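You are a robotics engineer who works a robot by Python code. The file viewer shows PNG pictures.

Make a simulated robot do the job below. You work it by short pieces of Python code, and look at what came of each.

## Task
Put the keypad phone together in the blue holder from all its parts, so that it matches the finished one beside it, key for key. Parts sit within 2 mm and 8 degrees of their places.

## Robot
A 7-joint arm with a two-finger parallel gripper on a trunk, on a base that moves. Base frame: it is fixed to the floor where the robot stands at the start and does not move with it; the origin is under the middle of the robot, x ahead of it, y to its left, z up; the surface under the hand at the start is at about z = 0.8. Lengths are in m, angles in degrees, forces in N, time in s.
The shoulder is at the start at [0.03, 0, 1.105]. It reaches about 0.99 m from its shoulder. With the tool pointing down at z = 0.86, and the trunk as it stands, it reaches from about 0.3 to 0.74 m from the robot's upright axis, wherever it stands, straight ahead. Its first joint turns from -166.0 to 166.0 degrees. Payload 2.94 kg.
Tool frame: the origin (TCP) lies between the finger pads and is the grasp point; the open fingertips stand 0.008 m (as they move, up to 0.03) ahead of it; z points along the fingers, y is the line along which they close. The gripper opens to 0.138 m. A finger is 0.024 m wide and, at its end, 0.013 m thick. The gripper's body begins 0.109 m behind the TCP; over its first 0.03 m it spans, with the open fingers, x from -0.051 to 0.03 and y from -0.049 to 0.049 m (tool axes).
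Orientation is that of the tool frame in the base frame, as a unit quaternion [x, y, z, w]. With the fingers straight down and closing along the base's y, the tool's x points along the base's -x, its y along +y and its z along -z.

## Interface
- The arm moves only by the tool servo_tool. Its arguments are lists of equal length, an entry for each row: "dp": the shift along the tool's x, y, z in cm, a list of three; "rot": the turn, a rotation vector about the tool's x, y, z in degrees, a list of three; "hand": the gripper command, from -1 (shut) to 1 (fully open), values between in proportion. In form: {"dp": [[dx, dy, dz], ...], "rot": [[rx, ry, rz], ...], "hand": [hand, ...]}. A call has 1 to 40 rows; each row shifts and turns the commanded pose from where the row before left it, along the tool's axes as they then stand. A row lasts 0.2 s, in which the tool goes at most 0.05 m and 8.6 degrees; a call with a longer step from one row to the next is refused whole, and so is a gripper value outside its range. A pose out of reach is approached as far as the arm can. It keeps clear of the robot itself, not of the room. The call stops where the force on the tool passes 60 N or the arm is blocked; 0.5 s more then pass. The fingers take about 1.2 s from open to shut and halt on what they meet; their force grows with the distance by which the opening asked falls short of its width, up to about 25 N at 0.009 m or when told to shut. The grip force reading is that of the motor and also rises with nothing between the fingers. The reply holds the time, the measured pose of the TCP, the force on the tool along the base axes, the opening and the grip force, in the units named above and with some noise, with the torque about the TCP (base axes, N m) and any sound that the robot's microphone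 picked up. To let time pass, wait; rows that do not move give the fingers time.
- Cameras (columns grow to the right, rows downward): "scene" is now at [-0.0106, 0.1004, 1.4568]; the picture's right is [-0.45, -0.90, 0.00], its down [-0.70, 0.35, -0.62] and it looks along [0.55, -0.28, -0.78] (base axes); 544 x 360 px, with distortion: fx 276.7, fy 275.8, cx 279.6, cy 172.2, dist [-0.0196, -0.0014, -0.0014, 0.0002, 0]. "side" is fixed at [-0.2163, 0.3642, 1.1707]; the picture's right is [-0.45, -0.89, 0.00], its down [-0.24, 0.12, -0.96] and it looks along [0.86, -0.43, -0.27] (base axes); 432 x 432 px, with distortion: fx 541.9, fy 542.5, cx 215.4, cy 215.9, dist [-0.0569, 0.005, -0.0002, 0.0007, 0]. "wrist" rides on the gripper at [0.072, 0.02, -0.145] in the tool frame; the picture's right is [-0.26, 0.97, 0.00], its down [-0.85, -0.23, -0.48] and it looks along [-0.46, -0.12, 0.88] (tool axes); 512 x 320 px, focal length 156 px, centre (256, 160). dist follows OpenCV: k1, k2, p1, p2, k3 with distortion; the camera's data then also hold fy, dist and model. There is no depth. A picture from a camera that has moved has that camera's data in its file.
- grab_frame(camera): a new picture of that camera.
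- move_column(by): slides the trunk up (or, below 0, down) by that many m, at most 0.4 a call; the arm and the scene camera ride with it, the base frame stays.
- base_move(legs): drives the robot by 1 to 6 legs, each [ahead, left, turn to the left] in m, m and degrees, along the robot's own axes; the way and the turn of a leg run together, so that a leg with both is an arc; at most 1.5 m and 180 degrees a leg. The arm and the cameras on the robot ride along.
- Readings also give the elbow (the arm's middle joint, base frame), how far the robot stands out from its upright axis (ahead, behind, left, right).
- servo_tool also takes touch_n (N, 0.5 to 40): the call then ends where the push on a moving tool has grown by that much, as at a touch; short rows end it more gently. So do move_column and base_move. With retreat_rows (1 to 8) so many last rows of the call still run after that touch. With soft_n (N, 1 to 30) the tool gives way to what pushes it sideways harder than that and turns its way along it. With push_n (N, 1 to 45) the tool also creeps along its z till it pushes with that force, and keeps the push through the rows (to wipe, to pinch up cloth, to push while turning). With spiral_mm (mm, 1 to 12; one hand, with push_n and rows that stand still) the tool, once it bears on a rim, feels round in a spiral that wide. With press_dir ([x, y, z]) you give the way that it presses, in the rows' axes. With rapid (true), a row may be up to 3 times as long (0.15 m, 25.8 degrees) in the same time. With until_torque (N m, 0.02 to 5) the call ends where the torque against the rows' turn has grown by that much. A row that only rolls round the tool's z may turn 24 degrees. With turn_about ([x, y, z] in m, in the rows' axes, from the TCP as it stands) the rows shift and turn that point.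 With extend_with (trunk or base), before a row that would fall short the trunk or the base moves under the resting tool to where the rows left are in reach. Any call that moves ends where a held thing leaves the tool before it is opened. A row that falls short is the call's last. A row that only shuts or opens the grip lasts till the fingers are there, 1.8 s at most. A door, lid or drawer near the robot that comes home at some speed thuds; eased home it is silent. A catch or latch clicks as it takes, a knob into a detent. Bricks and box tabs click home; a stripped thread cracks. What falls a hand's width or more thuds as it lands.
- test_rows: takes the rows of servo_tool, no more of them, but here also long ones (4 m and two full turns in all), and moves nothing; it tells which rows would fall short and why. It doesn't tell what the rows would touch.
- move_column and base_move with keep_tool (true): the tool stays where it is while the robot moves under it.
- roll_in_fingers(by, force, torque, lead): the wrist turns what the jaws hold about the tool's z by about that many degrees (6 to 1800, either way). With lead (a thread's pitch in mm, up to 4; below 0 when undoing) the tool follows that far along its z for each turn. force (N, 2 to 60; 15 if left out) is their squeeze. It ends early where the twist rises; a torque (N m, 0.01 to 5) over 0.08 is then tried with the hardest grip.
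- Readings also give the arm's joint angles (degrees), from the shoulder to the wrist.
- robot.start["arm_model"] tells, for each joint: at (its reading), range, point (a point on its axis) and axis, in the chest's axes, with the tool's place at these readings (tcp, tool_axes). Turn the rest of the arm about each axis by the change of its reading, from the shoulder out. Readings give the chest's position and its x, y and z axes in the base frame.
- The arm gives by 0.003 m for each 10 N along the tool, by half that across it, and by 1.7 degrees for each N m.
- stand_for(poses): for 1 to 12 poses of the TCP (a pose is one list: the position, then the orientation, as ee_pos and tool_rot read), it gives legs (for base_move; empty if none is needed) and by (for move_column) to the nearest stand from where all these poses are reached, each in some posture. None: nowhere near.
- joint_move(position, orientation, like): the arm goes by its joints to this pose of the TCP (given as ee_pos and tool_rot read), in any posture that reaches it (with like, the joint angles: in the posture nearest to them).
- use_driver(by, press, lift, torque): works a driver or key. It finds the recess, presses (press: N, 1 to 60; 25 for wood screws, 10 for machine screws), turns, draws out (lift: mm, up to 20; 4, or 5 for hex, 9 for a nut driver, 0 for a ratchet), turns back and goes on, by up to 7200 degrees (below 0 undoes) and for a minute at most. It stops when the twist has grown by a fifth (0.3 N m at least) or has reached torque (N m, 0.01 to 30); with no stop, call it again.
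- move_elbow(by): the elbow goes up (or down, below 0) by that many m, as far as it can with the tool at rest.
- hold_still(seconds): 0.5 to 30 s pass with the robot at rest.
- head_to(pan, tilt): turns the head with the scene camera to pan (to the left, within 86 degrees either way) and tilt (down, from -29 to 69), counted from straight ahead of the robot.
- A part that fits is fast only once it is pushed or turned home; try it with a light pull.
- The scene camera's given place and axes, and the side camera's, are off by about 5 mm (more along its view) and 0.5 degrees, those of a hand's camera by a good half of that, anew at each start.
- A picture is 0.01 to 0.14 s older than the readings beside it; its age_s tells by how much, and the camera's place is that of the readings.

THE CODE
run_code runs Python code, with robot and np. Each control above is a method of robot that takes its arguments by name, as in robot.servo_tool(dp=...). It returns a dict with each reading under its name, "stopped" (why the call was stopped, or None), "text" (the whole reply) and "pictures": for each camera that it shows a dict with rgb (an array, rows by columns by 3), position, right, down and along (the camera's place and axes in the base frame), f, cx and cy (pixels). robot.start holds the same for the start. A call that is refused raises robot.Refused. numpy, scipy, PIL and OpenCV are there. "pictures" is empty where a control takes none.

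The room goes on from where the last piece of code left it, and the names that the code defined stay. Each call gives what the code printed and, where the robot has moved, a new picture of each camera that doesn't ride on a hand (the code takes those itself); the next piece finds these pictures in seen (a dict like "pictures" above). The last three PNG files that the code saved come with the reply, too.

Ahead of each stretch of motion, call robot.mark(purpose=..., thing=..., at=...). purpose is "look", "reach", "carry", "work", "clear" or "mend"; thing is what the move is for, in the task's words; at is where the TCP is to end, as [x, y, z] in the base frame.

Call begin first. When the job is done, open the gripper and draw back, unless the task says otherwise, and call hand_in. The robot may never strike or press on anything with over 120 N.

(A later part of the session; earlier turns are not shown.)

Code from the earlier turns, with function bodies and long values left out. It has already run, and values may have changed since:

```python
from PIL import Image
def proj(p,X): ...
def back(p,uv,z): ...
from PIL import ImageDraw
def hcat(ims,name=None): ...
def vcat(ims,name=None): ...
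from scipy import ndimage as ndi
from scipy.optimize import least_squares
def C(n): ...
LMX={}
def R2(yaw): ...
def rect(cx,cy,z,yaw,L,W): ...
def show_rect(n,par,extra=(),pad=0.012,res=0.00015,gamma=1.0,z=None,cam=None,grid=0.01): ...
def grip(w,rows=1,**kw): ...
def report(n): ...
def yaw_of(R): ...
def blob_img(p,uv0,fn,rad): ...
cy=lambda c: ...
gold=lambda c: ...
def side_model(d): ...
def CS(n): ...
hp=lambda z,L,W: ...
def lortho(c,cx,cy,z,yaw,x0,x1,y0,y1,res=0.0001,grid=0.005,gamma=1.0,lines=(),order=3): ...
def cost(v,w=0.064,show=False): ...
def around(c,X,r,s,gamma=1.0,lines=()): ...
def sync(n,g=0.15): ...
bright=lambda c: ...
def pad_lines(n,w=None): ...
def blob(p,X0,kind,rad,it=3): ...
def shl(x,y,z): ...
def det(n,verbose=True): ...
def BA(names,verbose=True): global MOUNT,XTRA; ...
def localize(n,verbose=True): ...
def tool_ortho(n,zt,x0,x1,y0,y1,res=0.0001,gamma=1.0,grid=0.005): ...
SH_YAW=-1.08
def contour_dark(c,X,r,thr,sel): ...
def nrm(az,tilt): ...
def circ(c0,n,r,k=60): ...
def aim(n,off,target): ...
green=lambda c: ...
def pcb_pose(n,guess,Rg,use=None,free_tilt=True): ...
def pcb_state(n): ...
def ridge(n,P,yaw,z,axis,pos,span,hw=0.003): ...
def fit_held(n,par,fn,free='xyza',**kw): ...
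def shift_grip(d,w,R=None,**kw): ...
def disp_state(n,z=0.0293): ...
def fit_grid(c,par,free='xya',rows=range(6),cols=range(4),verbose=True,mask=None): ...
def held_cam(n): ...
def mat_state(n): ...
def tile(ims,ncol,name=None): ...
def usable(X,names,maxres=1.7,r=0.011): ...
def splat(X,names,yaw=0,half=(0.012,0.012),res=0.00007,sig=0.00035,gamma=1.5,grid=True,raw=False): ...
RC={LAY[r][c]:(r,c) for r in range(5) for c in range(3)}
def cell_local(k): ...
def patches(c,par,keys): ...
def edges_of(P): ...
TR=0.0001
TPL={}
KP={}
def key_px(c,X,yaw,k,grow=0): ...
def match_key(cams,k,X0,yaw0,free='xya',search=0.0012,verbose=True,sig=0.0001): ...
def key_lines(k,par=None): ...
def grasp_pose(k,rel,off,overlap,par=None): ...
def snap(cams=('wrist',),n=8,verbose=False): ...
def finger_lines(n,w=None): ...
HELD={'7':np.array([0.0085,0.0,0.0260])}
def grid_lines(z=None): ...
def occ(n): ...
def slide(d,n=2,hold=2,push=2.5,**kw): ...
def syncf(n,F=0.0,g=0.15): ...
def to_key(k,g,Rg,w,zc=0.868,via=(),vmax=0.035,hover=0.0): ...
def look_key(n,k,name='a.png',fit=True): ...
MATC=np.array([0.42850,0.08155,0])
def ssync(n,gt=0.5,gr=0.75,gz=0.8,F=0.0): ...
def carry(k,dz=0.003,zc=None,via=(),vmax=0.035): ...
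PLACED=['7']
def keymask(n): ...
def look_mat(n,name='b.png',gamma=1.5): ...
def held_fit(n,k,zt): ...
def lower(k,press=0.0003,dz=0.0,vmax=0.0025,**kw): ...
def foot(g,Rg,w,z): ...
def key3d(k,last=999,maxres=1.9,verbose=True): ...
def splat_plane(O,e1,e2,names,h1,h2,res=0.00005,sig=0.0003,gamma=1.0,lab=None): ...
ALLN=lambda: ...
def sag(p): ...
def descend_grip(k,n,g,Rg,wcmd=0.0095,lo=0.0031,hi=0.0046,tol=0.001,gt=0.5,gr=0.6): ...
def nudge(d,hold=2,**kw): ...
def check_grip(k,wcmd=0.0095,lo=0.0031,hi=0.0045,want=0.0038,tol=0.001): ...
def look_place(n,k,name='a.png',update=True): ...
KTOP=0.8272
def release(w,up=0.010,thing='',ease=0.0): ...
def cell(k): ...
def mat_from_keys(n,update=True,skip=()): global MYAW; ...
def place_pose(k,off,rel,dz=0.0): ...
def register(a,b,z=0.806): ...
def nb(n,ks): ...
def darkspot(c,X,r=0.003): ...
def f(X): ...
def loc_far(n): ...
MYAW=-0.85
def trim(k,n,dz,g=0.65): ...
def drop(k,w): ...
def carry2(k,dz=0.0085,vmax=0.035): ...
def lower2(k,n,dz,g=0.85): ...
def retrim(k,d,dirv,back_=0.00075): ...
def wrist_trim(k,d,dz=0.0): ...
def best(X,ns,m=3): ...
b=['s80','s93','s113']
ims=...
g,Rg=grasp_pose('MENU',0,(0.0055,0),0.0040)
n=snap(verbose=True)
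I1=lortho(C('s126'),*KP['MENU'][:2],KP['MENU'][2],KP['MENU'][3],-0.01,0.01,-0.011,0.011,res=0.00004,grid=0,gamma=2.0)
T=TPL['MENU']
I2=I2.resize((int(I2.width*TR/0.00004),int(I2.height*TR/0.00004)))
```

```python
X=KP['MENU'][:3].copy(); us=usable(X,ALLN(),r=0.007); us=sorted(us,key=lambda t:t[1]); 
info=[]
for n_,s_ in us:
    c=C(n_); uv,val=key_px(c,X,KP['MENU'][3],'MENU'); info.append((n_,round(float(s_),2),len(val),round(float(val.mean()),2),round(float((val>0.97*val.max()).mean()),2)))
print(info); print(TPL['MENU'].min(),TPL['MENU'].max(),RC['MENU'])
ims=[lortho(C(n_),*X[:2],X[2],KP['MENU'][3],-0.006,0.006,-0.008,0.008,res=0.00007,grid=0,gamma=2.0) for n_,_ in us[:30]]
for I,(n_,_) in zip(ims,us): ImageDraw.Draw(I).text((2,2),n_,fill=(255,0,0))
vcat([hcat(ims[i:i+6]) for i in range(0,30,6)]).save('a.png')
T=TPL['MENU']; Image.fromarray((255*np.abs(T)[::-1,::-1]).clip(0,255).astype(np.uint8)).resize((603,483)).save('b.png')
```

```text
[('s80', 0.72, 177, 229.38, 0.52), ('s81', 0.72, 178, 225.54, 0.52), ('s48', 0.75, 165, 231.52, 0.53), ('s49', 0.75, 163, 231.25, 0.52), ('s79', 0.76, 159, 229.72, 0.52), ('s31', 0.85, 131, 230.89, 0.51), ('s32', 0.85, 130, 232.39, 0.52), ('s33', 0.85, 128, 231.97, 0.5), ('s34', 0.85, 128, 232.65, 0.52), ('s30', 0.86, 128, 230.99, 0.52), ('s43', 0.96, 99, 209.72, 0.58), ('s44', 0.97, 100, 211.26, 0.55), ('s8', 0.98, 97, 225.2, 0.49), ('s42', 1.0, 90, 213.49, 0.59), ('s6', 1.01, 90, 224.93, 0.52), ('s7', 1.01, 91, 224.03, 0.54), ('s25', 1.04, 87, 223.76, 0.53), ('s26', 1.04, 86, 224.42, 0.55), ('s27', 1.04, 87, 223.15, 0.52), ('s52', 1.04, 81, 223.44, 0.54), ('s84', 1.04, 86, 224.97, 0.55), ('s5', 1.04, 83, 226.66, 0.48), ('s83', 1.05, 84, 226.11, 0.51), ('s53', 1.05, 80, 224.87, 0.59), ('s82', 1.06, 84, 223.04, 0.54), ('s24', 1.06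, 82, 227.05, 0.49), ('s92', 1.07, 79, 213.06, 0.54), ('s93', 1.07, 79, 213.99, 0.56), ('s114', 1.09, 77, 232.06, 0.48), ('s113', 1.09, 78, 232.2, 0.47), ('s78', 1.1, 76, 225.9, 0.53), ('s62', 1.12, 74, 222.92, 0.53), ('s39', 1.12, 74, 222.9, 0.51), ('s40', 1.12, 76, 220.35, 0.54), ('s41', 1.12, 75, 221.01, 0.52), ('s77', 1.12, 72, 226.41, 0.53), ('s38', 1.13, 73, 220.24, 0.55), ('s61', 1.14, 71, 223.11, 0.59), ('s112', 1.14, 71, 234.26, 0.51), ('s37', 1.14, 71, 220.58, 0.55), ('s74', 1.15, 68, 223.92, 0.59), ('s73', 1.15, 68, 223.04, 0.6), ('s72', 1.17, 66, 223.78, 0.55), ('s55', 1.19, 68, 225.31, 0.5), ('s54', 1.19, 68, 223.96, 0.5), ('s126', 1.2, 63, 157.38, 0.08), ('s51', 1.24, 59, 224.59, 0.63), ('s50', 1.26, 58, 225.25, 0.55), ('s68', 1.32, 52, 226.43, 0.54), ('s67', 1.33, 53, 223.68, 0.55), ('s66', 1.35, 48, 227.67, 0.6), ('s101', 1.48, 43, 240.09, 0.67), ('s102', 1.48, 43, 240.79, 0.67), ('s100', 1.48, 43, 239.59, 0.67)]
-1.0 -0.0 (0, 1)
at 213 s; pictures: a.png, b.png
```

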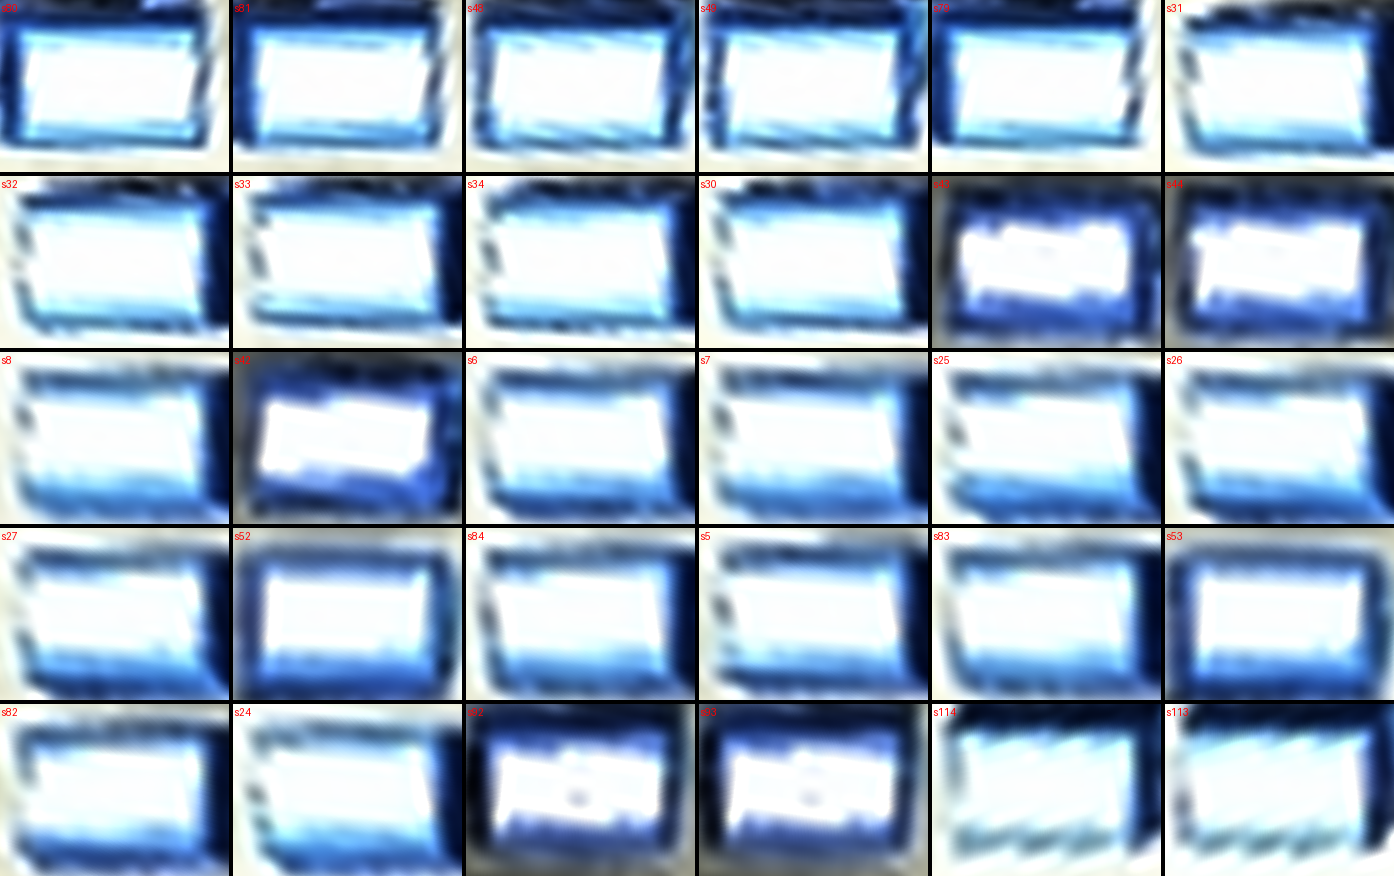

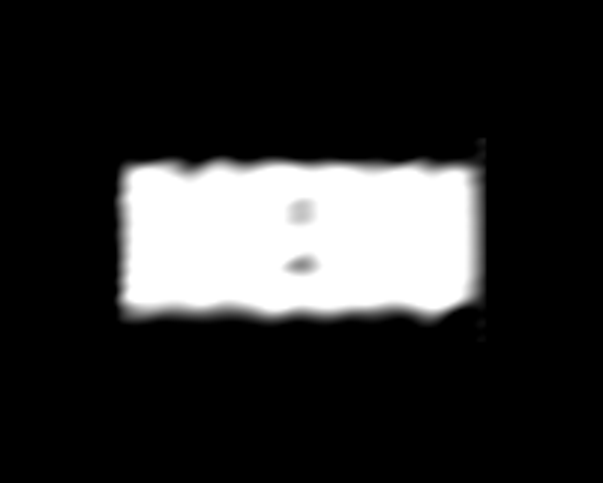

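```python
def menu_img():
    I=Image.new('L',(1800,600),0); d=ImageDraw.Draw(I); P=lambda pts,x0:[((x0+x)/4+50,500-y/4) for x,y in pts]
    d.polygon(P([(188,1493),(678,1493),(1018,694),(1360,1493),(1849,1493),(1849,0),(1485,0),(1485,1092),(1141,287),(897,287),(553,1092),(553,0),(188,0)],0),fill=255)
    d.polygon(P([(188,1493),(1227,1493),(1227,1202),(573,1202),(573,924),(1188,924),(1188,633),(573,633),(573,291),(1249,291),(1249,0),(188,0)],2038),fill=255)
    d.polygon(P([(188,1493),(618,1493),(1161,469),(1161,1493),(1526,1493),(1526,0),(1096,0),(553,1024),(553,0),(188,0)],3437),fill=255)
    t=np.linspace(0,np.pi,20)
    d.polygon(P([(188,1493)]+[(831-643*np.cos(a),598-627*np.sin(a)) for a in t]+[(1475,1493),(1090,1493)]+[(831+259*np.cos(a),598-330*np.sin(a)) for a in t]+[(573,1493)],5151),fill=255)
    return np.array(I)/255.
MI=menu_img(); u0=(188+6626)/8+50; v0=500-1493/8; Wpx=6438/4; Hpx=1493/4
def menu_test(n_,X,yaw,verbose=True):
    c=C(n_); u,v=proj(c,X).round().astype(int); vv,uu=np.mgrid[v-25:v+25,u-25:u+25]; uv=np.stack([uu,vv],-1).reshape(-1,2)
    Q=(back(c,uv,X[2])-X)@R2(yaw); m=(np.abs(Q[:,0])<0.0032)&(np.abs(Q[:,1])<0.0062); Q=Q[m]*1000; val=c['rgb'][uv[m,1],uv[m,0],0].astype(float)
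    out=[]
    for sgn in(1,-1):
        best=None
        for sg in(0.25,0.4,0.55):
            B=ndi.gaussian_filter(MI[::4,::4],(sg/4.5*Hpx/4,sg/11.5*Wpx/4))
            def f(p):
                q=(Q-[p[0],p[1],0])@R2(p[4]*5); t=ndi.map_coordinates(B,[(v0-sgn*q[:,0]/p[3]*Hpx)/4,(u0-sgn*q[:,1]/p[2]*Wpx)/4],order=1)
                return np.r_[np.minimum(p[5]*100+p[6]*100*t,252)-val,(p[2]-11.5)*20,(p[3]-4.3)*10,p[4]*30]
            for dx in(-0.3,0.3):
                for dy in(-0.5,0,0.5):
                    s=least_squares(f,[dx,dy,11.5,4.3,0.01,0.4,3],diff_step=None,x_scale=0.1,max_nfev=40)
                    e=np.sqrt(np.mean(s.fun**2))
                    if best is None or e<best[0]: best=(e,sg,s.x)
        out.append(best[0]); print(n_,'upright' if sgn>0 else 'turned',round(best[0],1),best[1],best[2].round(2))
    return out
for n_ in('s126','s92','s93','s42','s43','s44'): menu_test(n_,KP['MENU'][:3],KP['MENU'][3])
```

```text
s126 upright 23.5 0.4 [ 0.    0.11 10.69  4.45 -0.07  0.86  2.6 ]
s126 turned 29.4 0.55 [ 0.07  0.4  11.02  4.57  0.59  0.71  2.85]
s92 upright 10.0 0.55 [ 0.15  0.22 11.21  4.1   0.15  1.37  5.93]
s92 turned 10.9 0.25 [ 0.17 -0.21 12.61  4.24 -0.02  1.5  19.5 ]
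s93 upright 10.3 0.4 [ 0.12  0.19 11.23  4.44  0.14  1.41  4.84]
s93 turned 10.9 0.55 [ 0.24  0.43 11.3   4.82  0.22  1.23  3.68]
s42 upright 7.1 0.4 [ 0.1   0.39 11.1   3.56 -0.03  1.46 70.91]
s42 turned 7.7 0.55 [ 0.04  0.79 11.16  4.14  0.13  1.4   5.62]
s43 upright 10.6 0.55 [ 0.03  0.06 10.74  4.53  0.23  1.2   4.51]
s43 turned 12.2 0.25 [ 0.05  0.25 10.51  4.04  0.29  1.49 55.52]
s44 upright 8.0 0.25 [ 0.01  0.05 11.03  4.39  0.04  1.5  22.89]
s44 turned 12.6 0.4 [ 0.08  0.4  10.6   3.85  0.07  1.58 17.99]
at 213 s; pictures: none, as the robot has not moved
```

```python
KP['MENU'][2]=0.8125; KP['MENU'][3]=-11.9
n,r,ok=check_grip('MENU',0.0095,lo=0.0037,hi=0.0046,want=0.0041); print(ok,HELD.get('MENU'))
```

```text
loc s127 6 med px 0.04 [-0.46 -0.91 -0.35] [-0.06  0.03  0.06]
s127 vision [429.94 187.37 836.23] [ -0.14   0.24 -12.23] | cam reading [430.4  188.29 836.58] [ -0.08   0.22 -12.29] | ee [429.9 187.5 836.9] [ -0.23   0.23 -12.17]
KP in tool [ 5.2  -0.18 23.75] overlap 5.37
MENU [424.8  188.22 812.5 ] yaw -12.8 rms 0.36 views 1
in tool [ 5.11 -0.2  23.75] overlap 5.35
err xyz [-0.16  0.27 -1.69] rad/tan 0.04 0.31 [-0.12  0.25 -0.12]
t=213.4 rows=2 ee=[0.4312, 0.1885, 0.8397] err_mm=[1.2 1.3 2. ] err_deg=[-0.19  0.21 -0.04] F=[-0.2, -0.2, -0.5] T=[-0.05, 0.03, -0.02] w=0.0141 gf=10.4 stop=None joints allow a turn about the tool's z of: [180.0, -280.0]
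loc s128 6 med px 0.05 [-0.08 -0.96 -1.43] [0.05 0.05 0.07]
s128 vision [429.76 187.49 837.72] [ -0.06   0.22 -12.18] | cam reading [429.84 188.46 839.15] [ -0.11   0.17 -12.25] | ee [431.2 188.5 839.7] [ -0.23   0.23 -12.17]
KP in tool [ 4.91 -0.3  25.24] overlap 3.88
MENU [425.07 188.3  812.5 ] yaw -12.0 rms 0.44 views 1
in tool [ 4.66 -0.16 25.24]
True [0.00466167 0.0001     0.02523841]
at 213 s; pictures: scene, side, a.png
```

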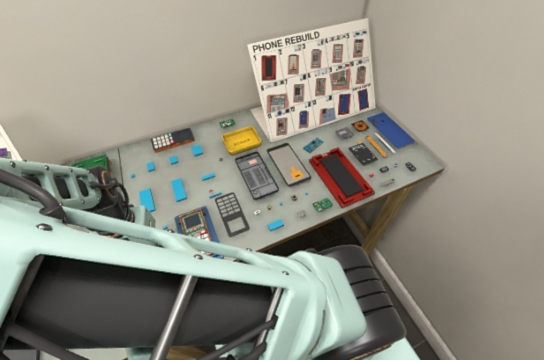

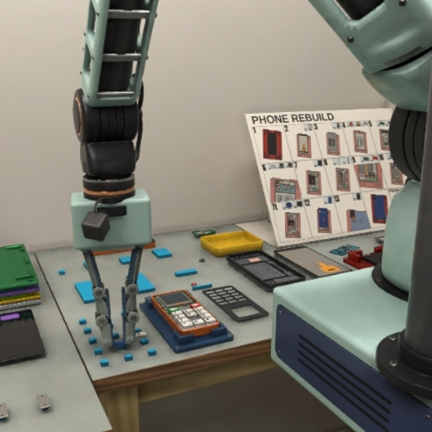

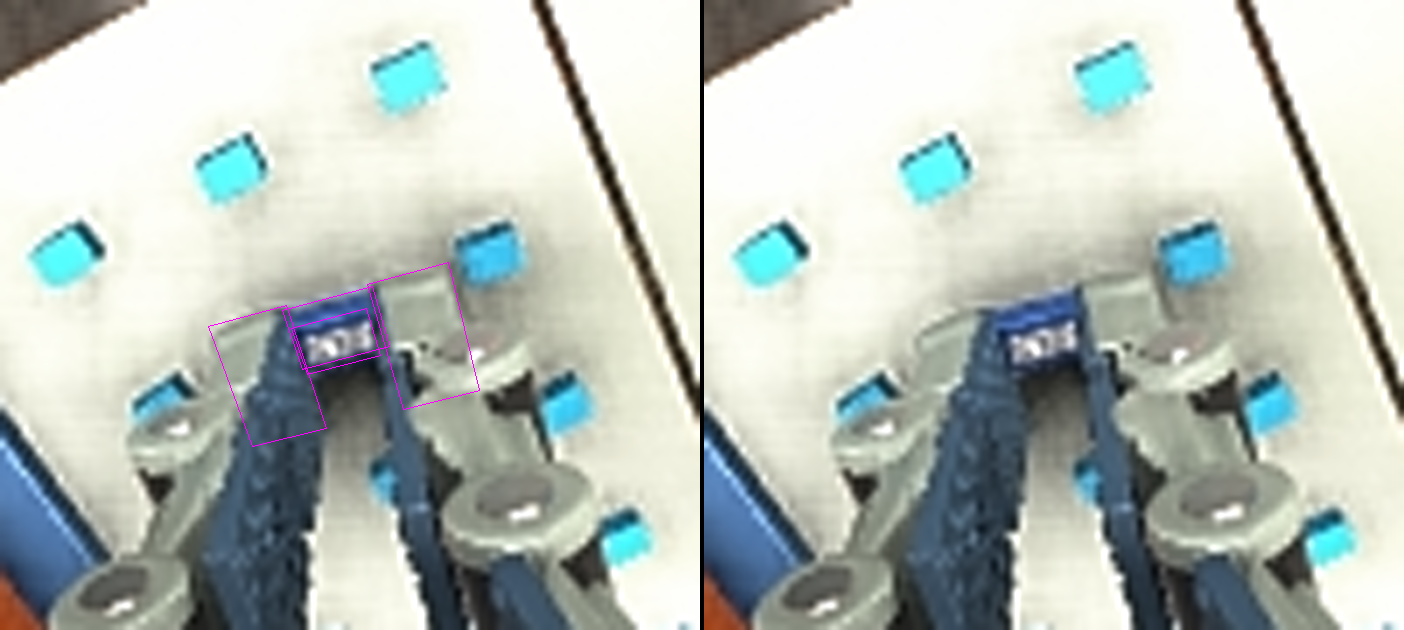

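```python
X=np.array([0.42474,0.18827,0.8125])
for n_ in('s127','s128'): menu_test(n_,X,-12)
L=[rect(*X,-12,0.0086,0.0128),rect(X[0],X[1],0.8058,-12,0.0114,0.0158)]
hcat([lortho(C(n_),*X[:2],X[2],-12,-0.012,0.012,-0.012,0.012,res=0.00004,grid=0,gamma=0.8,lines=L) for n_ in('s127','s128')]).save('a.png')
```

```text
s127 upright 22.9 0.4 [ 0.07  0.03 10.65  4.41 -0.1   0.87  2.8 ]
s127 turned 30.2 0.55 [ 0.13  0.32 10.93  4.6   0.6   0.72  2.9 ]
s128 upright 23.2 0.55 [ 0.31  0.21 10.79  4.8   0.17  0.47  2.53]
s128 turned 28.2 0.55 [ 0.34  0.59 10.45  4.61  0.02  0.63  2.25]
at 213 s; pictures: a.png
```

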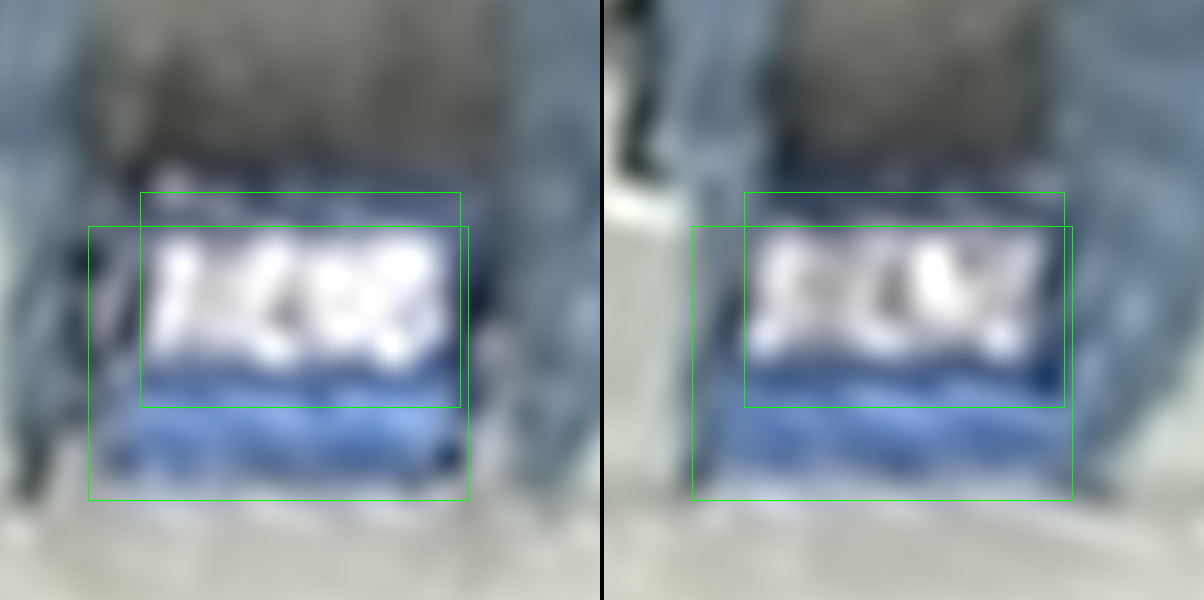

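```python
HELD['MENU']=np.array([0.0048,0.00005,0.0249])
r=carry('MENU',dz=0.0085)
n=snap(verbose=True); look_place(n,'MENU')
```

```text
t=215.2 rows=7 ee=[0.4582, 0.0809, 0.8623] err_mm=[0.2 0.4 1.9] err_deg=[-0.23  0.12 -0.08] F=[0.0, 0.4, 0.9] T=[-0.02, 0.01, 0.01] w=0.0141 gf=10.3 stop=None joints allow a turn about the tool's z of: [210.0, -260.0]
loc s129 16 med px 0.06 [ 1.04 -1.08 -1.71] [0.01 0.03 0.06]
s129 vision [457.48  81.14 861.7 ] [-0.04  0.2  -0.87] | cam reading [456.44  82.22 863.41] [-0.05  0.17 -0.93] | ee [458.2  80.9 862.3] [-0.23  0.11 -0.92]
7 [-0.01 -0.14] 0.35; # [-0.09  0.12] 0.51; 9 [0.24 0.17] 0.42; 6 [0.07 0.08] 0.29; * [-0.2   0.05] 0.08; 4 [ 0.02 -0.24] 0.34; 1 [-0.04 -0.22] 0.09; 3 [-0.08  0.09] 0.24; 5 [ 0.15 -0.09] 0.3; 0 [0.08 0.24] 0.47; 2 [-0.01 -0.03] 0.16; 
mat shift [ 0.12 -0.23 -0.11] now [428.19  80.73] -0.95
held MENU fit in tool [ 4.88  0.31 24.9 ] rms 0.45 | model minus cell [-0.76  0.93  9.61]
at 215 s; pictures: scene, side, a.png
```

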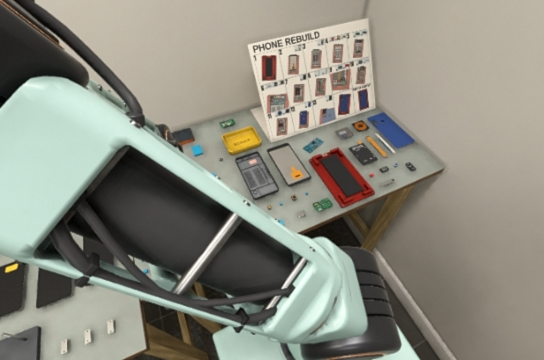

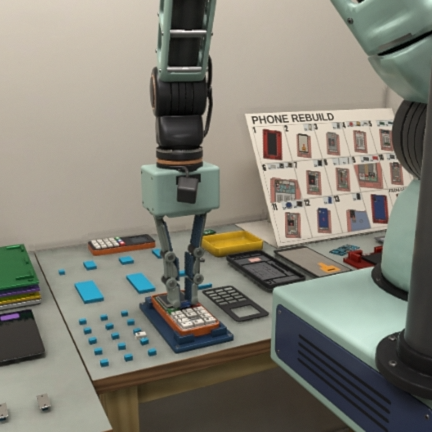

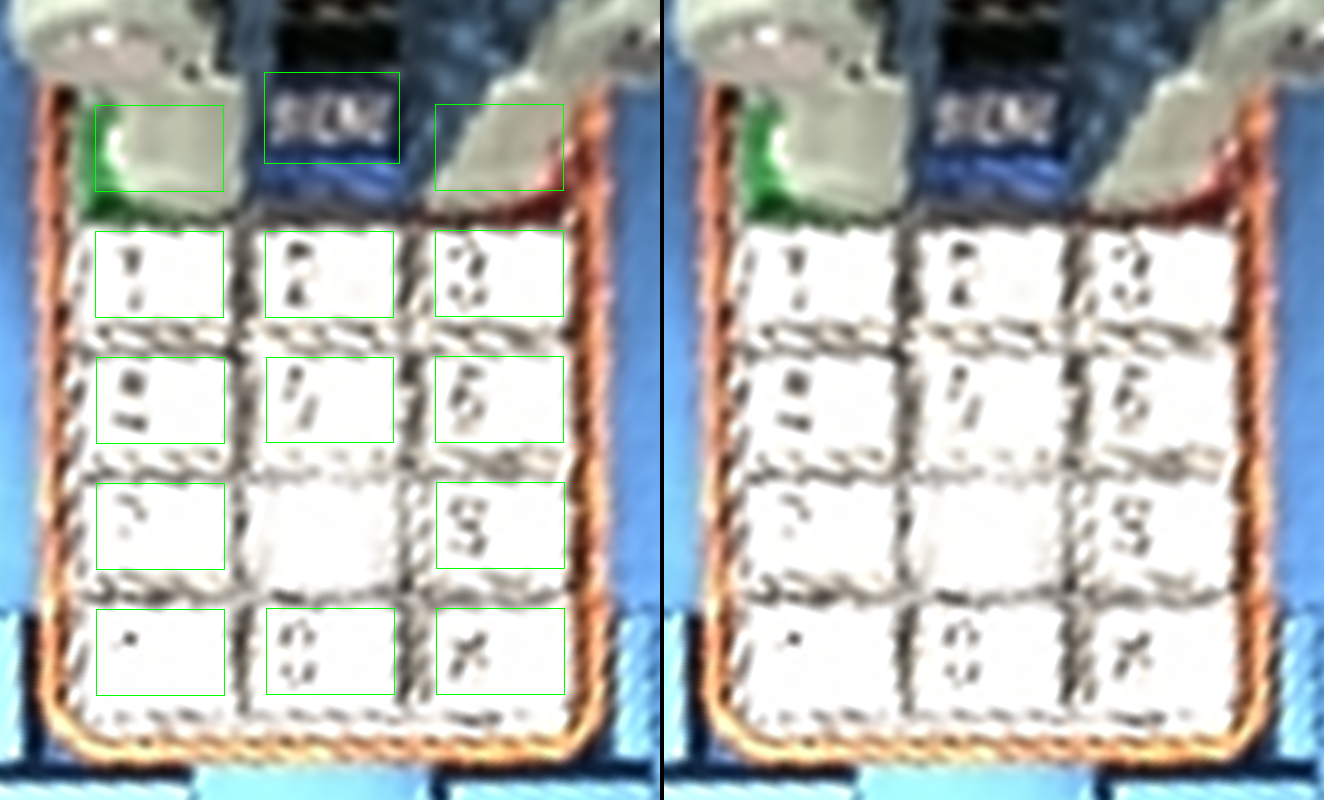

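```python
n=lower2('MENU',n,0.0052,g=0.65); report(n)
```

```text
err xyz [-0.55  0.67  1.25] rad/tan -0.25 0.83 [-0.04  0.2  -0.03]
cmd [ 0.48 -0.72 -4.15]
t=216.0 rows=4 ee=[0.4592, 0.0816, 0.8572] err_mm=[ 1.   1.4 -0.1] err_deg=[-0.22  0.09 -0.19] F=[-0.6, 0.1, 0.2] T=[0.0, -0.01, 0.02] w=0.0141 gf=10.7 stop=None joints allow a turn about the tool's z of: [210.0, -260.0]
7 [ 0.1  -0.31] 0.1; # [-0.02  0.1 ] 0.22; 9 [0.14 0.11] 0.33; 6 [0.02 0.12] 0.21; * [0.38 0.34] 0.33; 4 [-0.25 -0.23] 0.34; 1 [ 0.   -0.14] 0.12; 3 [-0.16  0.15] 0.28; 5 [0.02 0.  ] 0.39; 0 [0.12 0.15] 0.47; 2 [ 0.06 -0.05] 0.35; 
mat shift [ 0.2   0.13 -0.22] now [428.39  80.86] -1.17
held MENU fit in tool [ 4.84  0.07 24.9 ] rms 0.46 | model minus cell [-0.1   0.24  4.49]
s130 vision [458.35  80.48 856.57] [-0.06  0.22 -0.96] | cam reading [458.33  81.25 858.59] [-0.09  0.19 -1.06] | ee [459.2  81.6 857.2] [-0.23  0.11 -1.03]
at 216 s; pictures: scene, side, a.png
```

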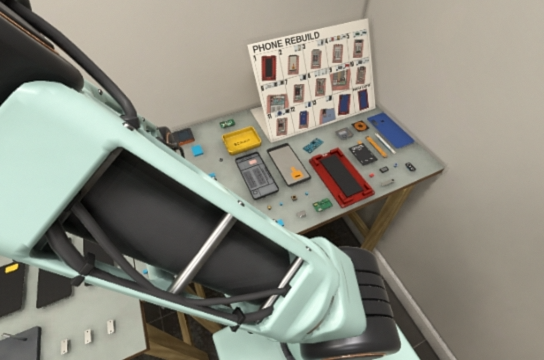

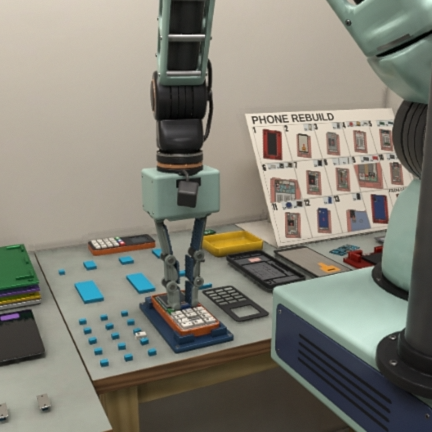

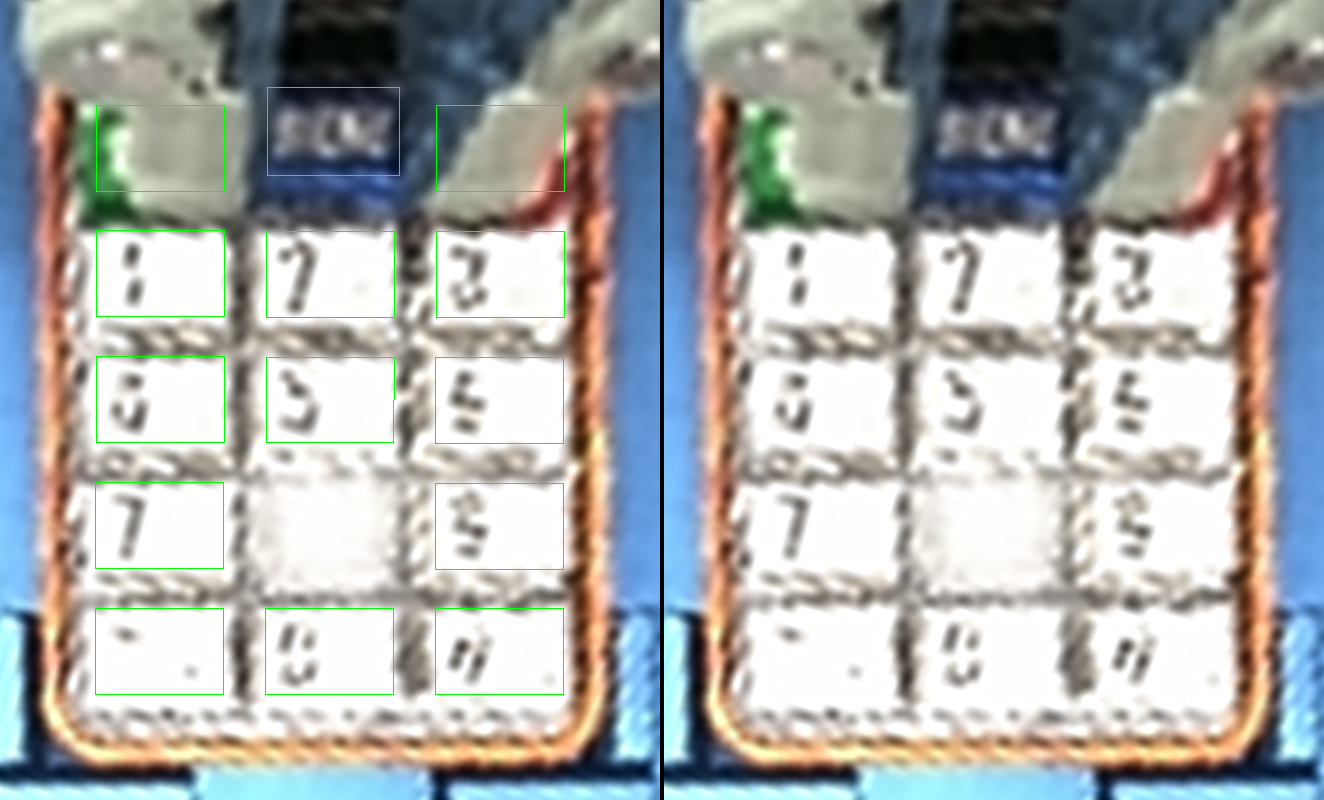

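```python
n=drop('MENU',0.0172)
```

```text
t=216.7 rows=1 ee=[0.4592, 0.0816, 0.8575] err_mm=[1.  1.4 0.2] err_deg=[ 0.35 -0.15 -0.3 ] F=[0.1, 0.5, 1.4] T=[-0.05, 0.02, 0.0] w=0.0176 gf=0.0 stop=None mean force: [0.06, -0.21, 0.36] joints allow a turn about the tool's z of: [210.0, -260.0]
loc s131 16 med px 0.07 [ 0.42  0.13 -0.96] [0.12 0.03 0.07]
s131 vision [458.38  80.45 856.87] [ 0.36 -0.06 -0.95] | cam reading [457.96  80.33 857.83] [ 0.24 -0.09 -1.02] | ee [459.2  81.6 857.5] [ 0.34 -0.11 -1.15]
7 [ 0.07 -0.44] 0.12; # [ 0.02 -0.  ] 0.33; 9 [0.23 0.13] 0.4; 6 [0.03 0.12] 0.15; * [0.42 0.39] 0.42; 4 [-0.14 -0.24] 0.28; 1 [ 0.28 -0.13] 0.2; 3 [-0.16  0.21] 0.23; 5 [ 0.   -0.05] 0.35; 0 [-0.03  0.14] 0.27; 2 [-0.15  0.03] 0.29; MENU [0.33 0.91] 0.4; 
mat shift [ 0.11  0.38 -0.09] now [428.49  81.24] -1.25
MENU [453.97  81.31 827.2 ] yaw -1.3 rms 0.39 views 1
dropped at [0.31 0.62]
at 217 s; pictures: scene, side, a.png
```

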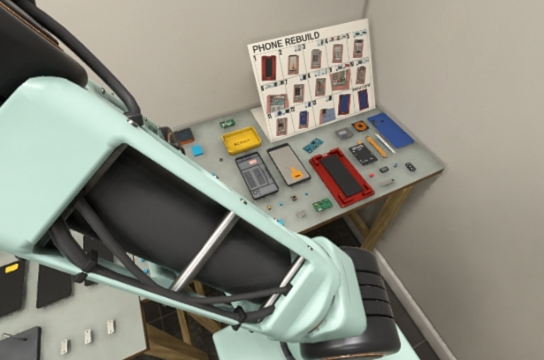

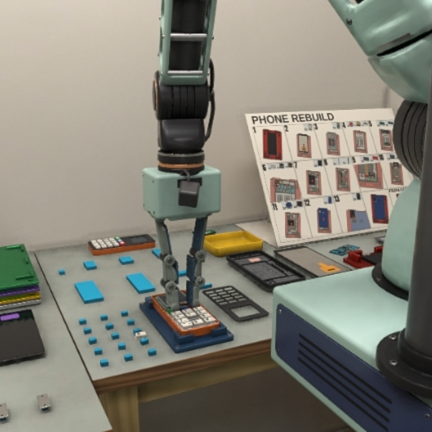

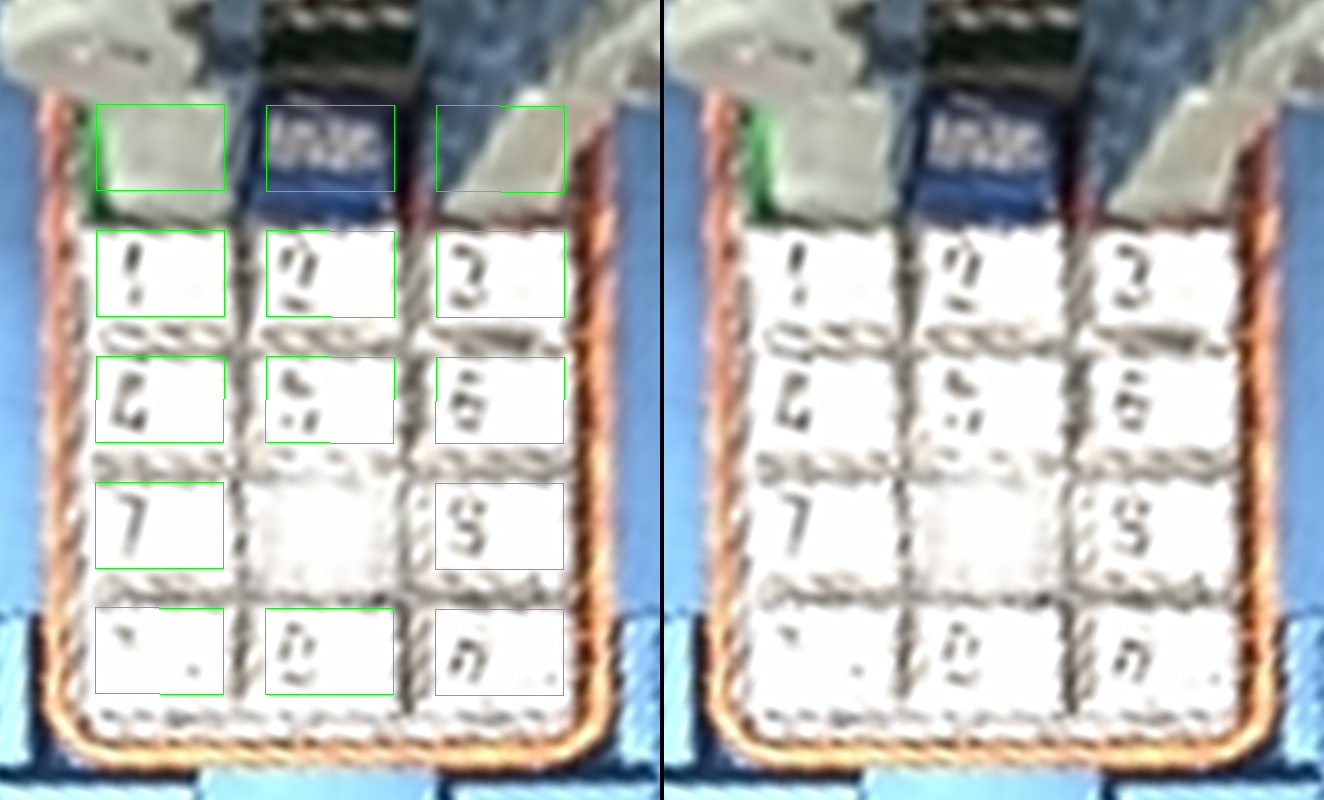

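```python
g,Rg=grasp_pose('8',0,(-0.0055,0),0.0041); print(g)
r=to_key('8',g,Rg,0.018,zc=0.868,hover=0.0065)
n=snap(verbose=True); look_key(n,'8',fit=True)
mat_from_keys(n,False,skip=('MENU',))
c=C(n); hcat([lortho(c,MATC[0],MATC[1],KTOP,SH_YAW,-0.04,0.04,-0.033,0.033,res=0.0001,grid=0,gamma=1.0,lines=[rect(*cell(kk)[:2],KTOP,MYAW,0.0086,0.0128) for kk in PLACED]),lortho(c,0.444,0.16,0.8056,0,-0.04,0.04,-0.04,0.04,res=0.0001,grid=0.01,lines=foot(g,Rg,0.018,0.8056))]).save('b.png')
```

```text
[0.438836   0.15201962 0.8303936 ]
t=218.3 rows=6 ee=[0.4396, 0.1525, 0.8373] err_mm=[0.8 0.5 0.3] err_deg=[ 0.1  -0.24  0.07] F=[0.4, 1.2, 0.1] T=[-0.02, 0.01, -0.01] w=0.0176 gf=0.1 stop=None joints allow a turn about the tool's z of: [190.0, -270.0]
loc s132 9 med px 0.04 [-0.16  0.25 -1.34] [-0.06  0.04  0.12]
s132 vision [439.57 152.65 836.19] [ 0.15 -0.06 -9.12] | cam reading [439.73 152.41 837.53] [ 0.21 -0.1  -9.24] | ee [439.6 152.5 837.3] [ 0.11 -0.23 -9.06]
8 [444.28 151.08 805.39] yaw -8.8 rms 0.3 views 1
KP in tool [-4.85 -0.82 30.8 ] overlap -1.7
7 [ 0.04 -0.23] 0.06; # [-0.12 -0.01] 0.39; 9 [ 0.19 -0.02] 0.31; 6 [0.06 0.02] 0.28; * [-0.11  0.09] 0.02; 3 [-0.03  0.22] 0.17; 5 [-0.02 -0.06] 0.25; 0 [0.   0.17] 0.43; 
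mat shift [ 0.1  -0.3   0.17] now [428.49  81.24] -1.25
at 218 s; pictures: scene, side, a.png, b.png
```

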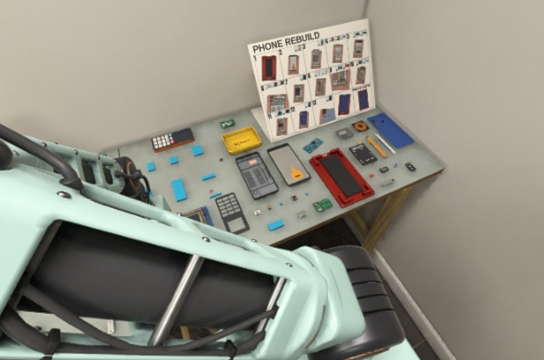

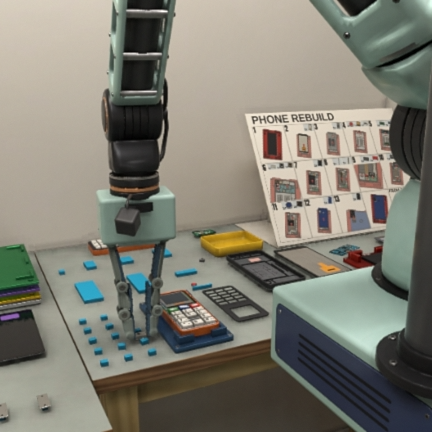

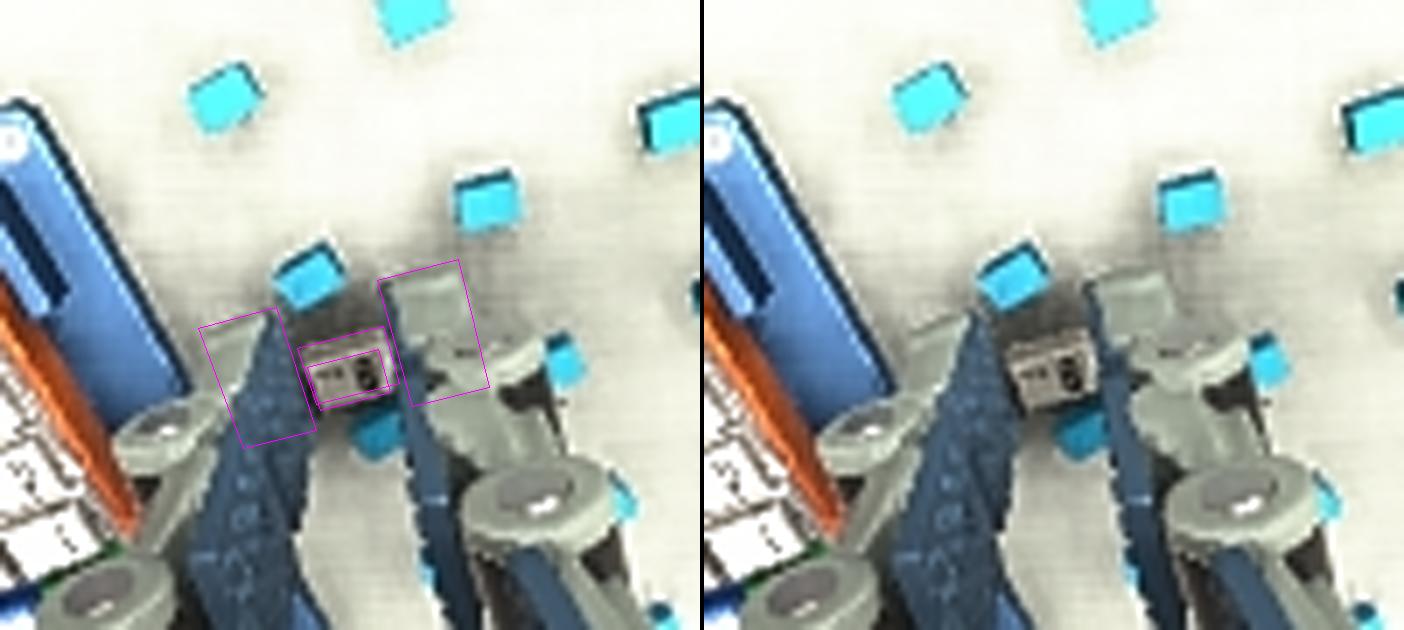

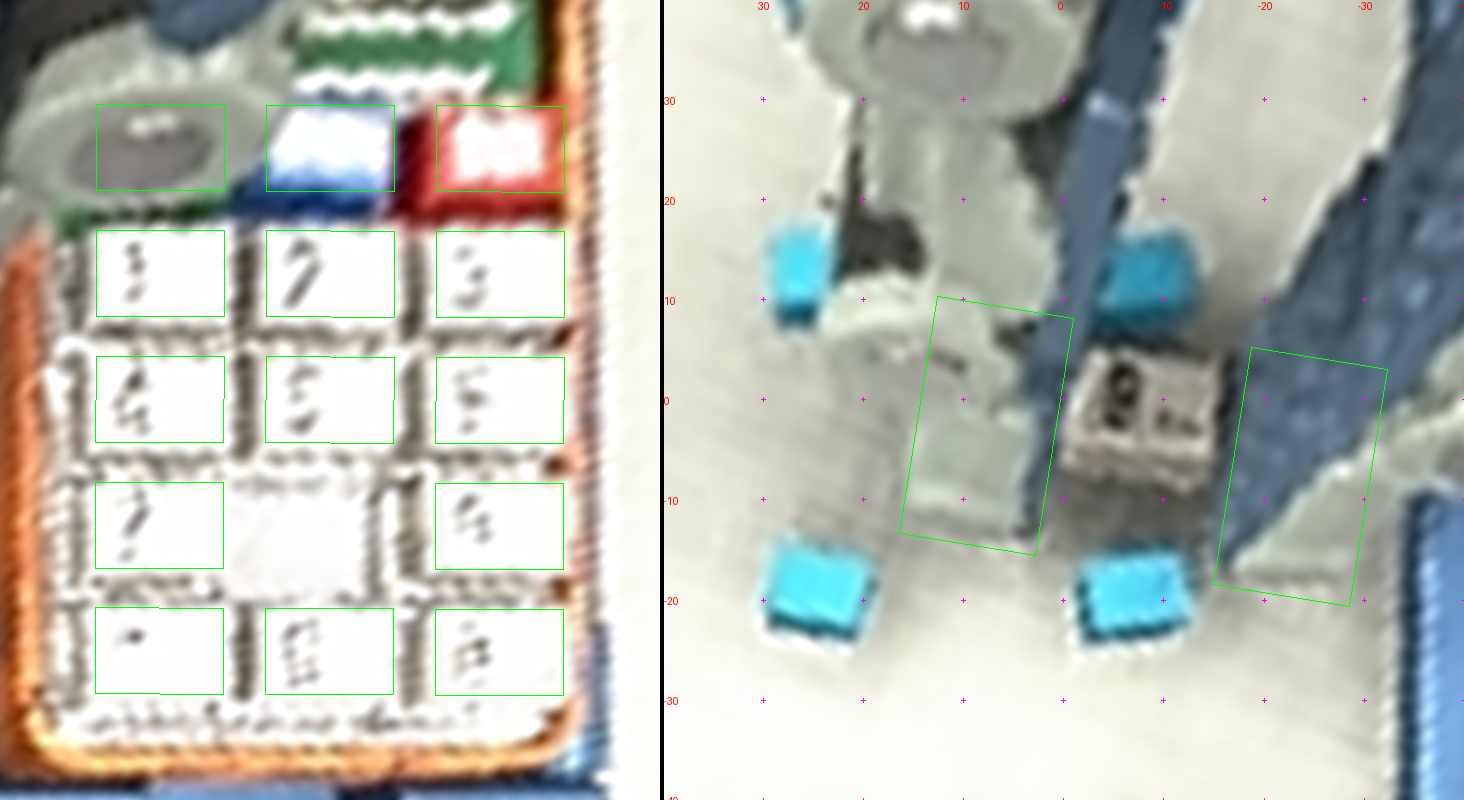

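```python
n,r,ok=descend_grip('8',n,g,Rg,0.0095,lo=0.0037,hi=0.0048,tol=0.0009); print(ok,HELD.get('8'))
```

```text
err xyz [ 0.73  0.63 -0.81] rad/tan 0.96 0.13 [ 0.14 -0.08  0.01]
t=219.3 rows=4 ee=[0.4411, 0.152, 0.8315] err_mm=[ 2.3 -0.   1.1] err_deg=[ 0.18 -0.35  0.07] F=[-0.4, -0.2, -0.8] T=[0.02, 0.0, 0.01] w=0.0176 gf=0.1 stop=None joints allow a turn about the tool's z of: [190.0, -270.0]
loc s133 10 med px 0.05 [ 0.77 -1.29 -1.37] [-0.02  0.05  0.09]
s133 vision [438.88 151.87 830.14] [ 0.28 -0.14 -9.13] | cam reading [438.11 153.16 831.51] [ 0.3  -0.2  -9.22] | ee [441.1 152.  831.5] [ 0.23 -0.34 -9.06]
KP in tool [-5.38  0.02 24.76] overlap 4.36
t=219.9 rows=1 ee=[0.4411, 0.152, 0.8315] err_mm=[ 2.3 -0.   1.1] err_deg=[ 0.18 -0.35  0.07] F=[-0.1, 0.9, -0.2] T=[-0.01, 0.0, -0.01] w=0.0139 gf=10.1 stop=None mean force: [-0.14, 0.08, -0.2] joints allow a turn about the tool's z of: [190.0, -270.0]
loc s134 10 med px 0.06 [ 0.81 -1.19 -1.38] [-0.03  0.06  0.09]
s134 vision [438.93 151.87 830.13] [ 0.27 -0.14 -9.13] | cam reading [438.12 153.06 831.51] [ 0.31 -0.2  -9.22] | ee [441.1 152.  831.5] [ 0.23 -0.34 -9.06]
KP in tool [-5.33  0.01 24.75] overlap 4.36
8 [444.24 151.38 805.39] yaw -10.2 rms 0.47 views 1
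in tool [-5.27  0.24 24.75]
True [-0.00527191  0.0001      0.0247524 ]
at 220 s; pictures: scene, side, a.png
```

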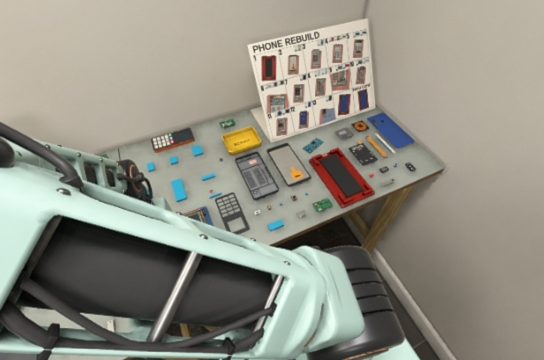

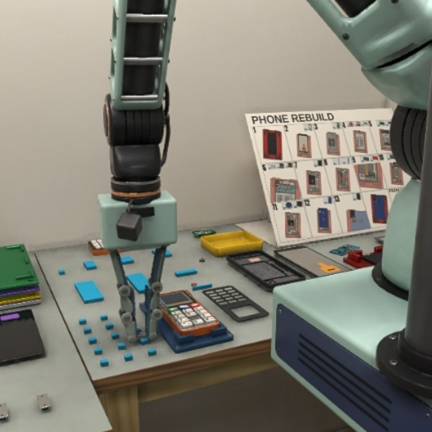

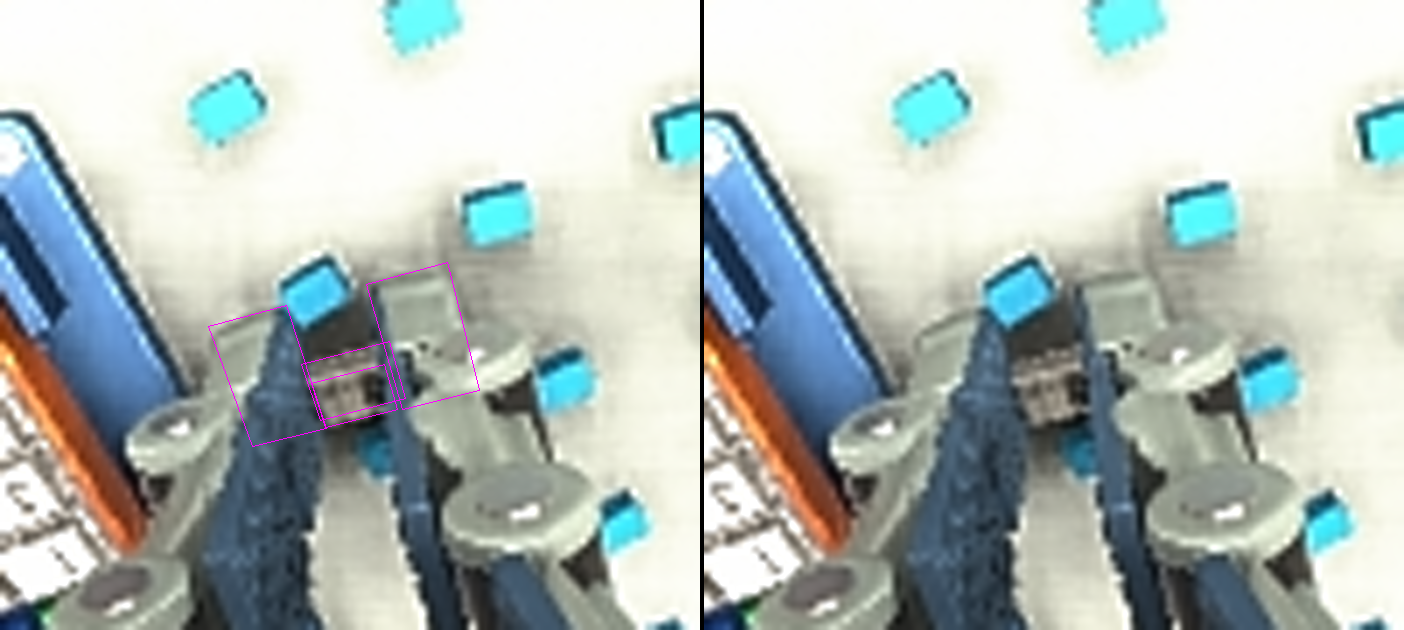

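```python
mat_from_keys(n,True,skip=('MENU',)); HELD['8']=np.array([-0.0053,0.0001,0.02475])
r=carry('8',dz=0.0085)
n=snap(verbose=True); look_place(n,'8')
```

```text
7 [-0.02 -0.17] 0.12; # [-0.06 -0.09] 0.38; 9 [0.21 0.03] 0.49; 6 [-0.    0.11] 0.14; * [0.1  0.22] 0.04; 5 [-0.17 -0.08] 0.34; 0 [0.07 0.12] 0.28; 
mat shift [ 0.22 -0.23 -0.07] now [428.72  81.02] -1.32
t=221.6 rows=6 ee=[0.4109, 0.0803, 0.8602] err_mm=[ 0.1 -1.  -0.1] err_deg=[-0.12 -0.11 -0.17] F=[-0.8, 1.1, 0.1] T=[0.05, -0.03, 0.01] w=0.0139 gf=11.0 stop=None joints allow a turn about the tool's z of: [210.0, -260.0]
loc s135 11 med px 0.05 [-0.39  0.44 -0.33] [ 0.07 -0.02  0.09]
s135 vision [410.57  81.08 859.93] [-0.1  -0.09 -1.35] | cam reading [410.95  80.65 860.26] [-0.17 -0.07 -1.44] | ee [410.9  80.3 860.2] [-0.11 -0.11 -1.49]
0 [0.06 0.3 ] 0.47; 
mat shift [0. 0. 0.] now [428.72  81.02] -1.32
held 8 fit in tool [-5.33  0.17 24.75] rms 0.45 | model minus cell [-0.23 -0.29  7.98]
at 222 s; pictures: scene, side, a.png
```

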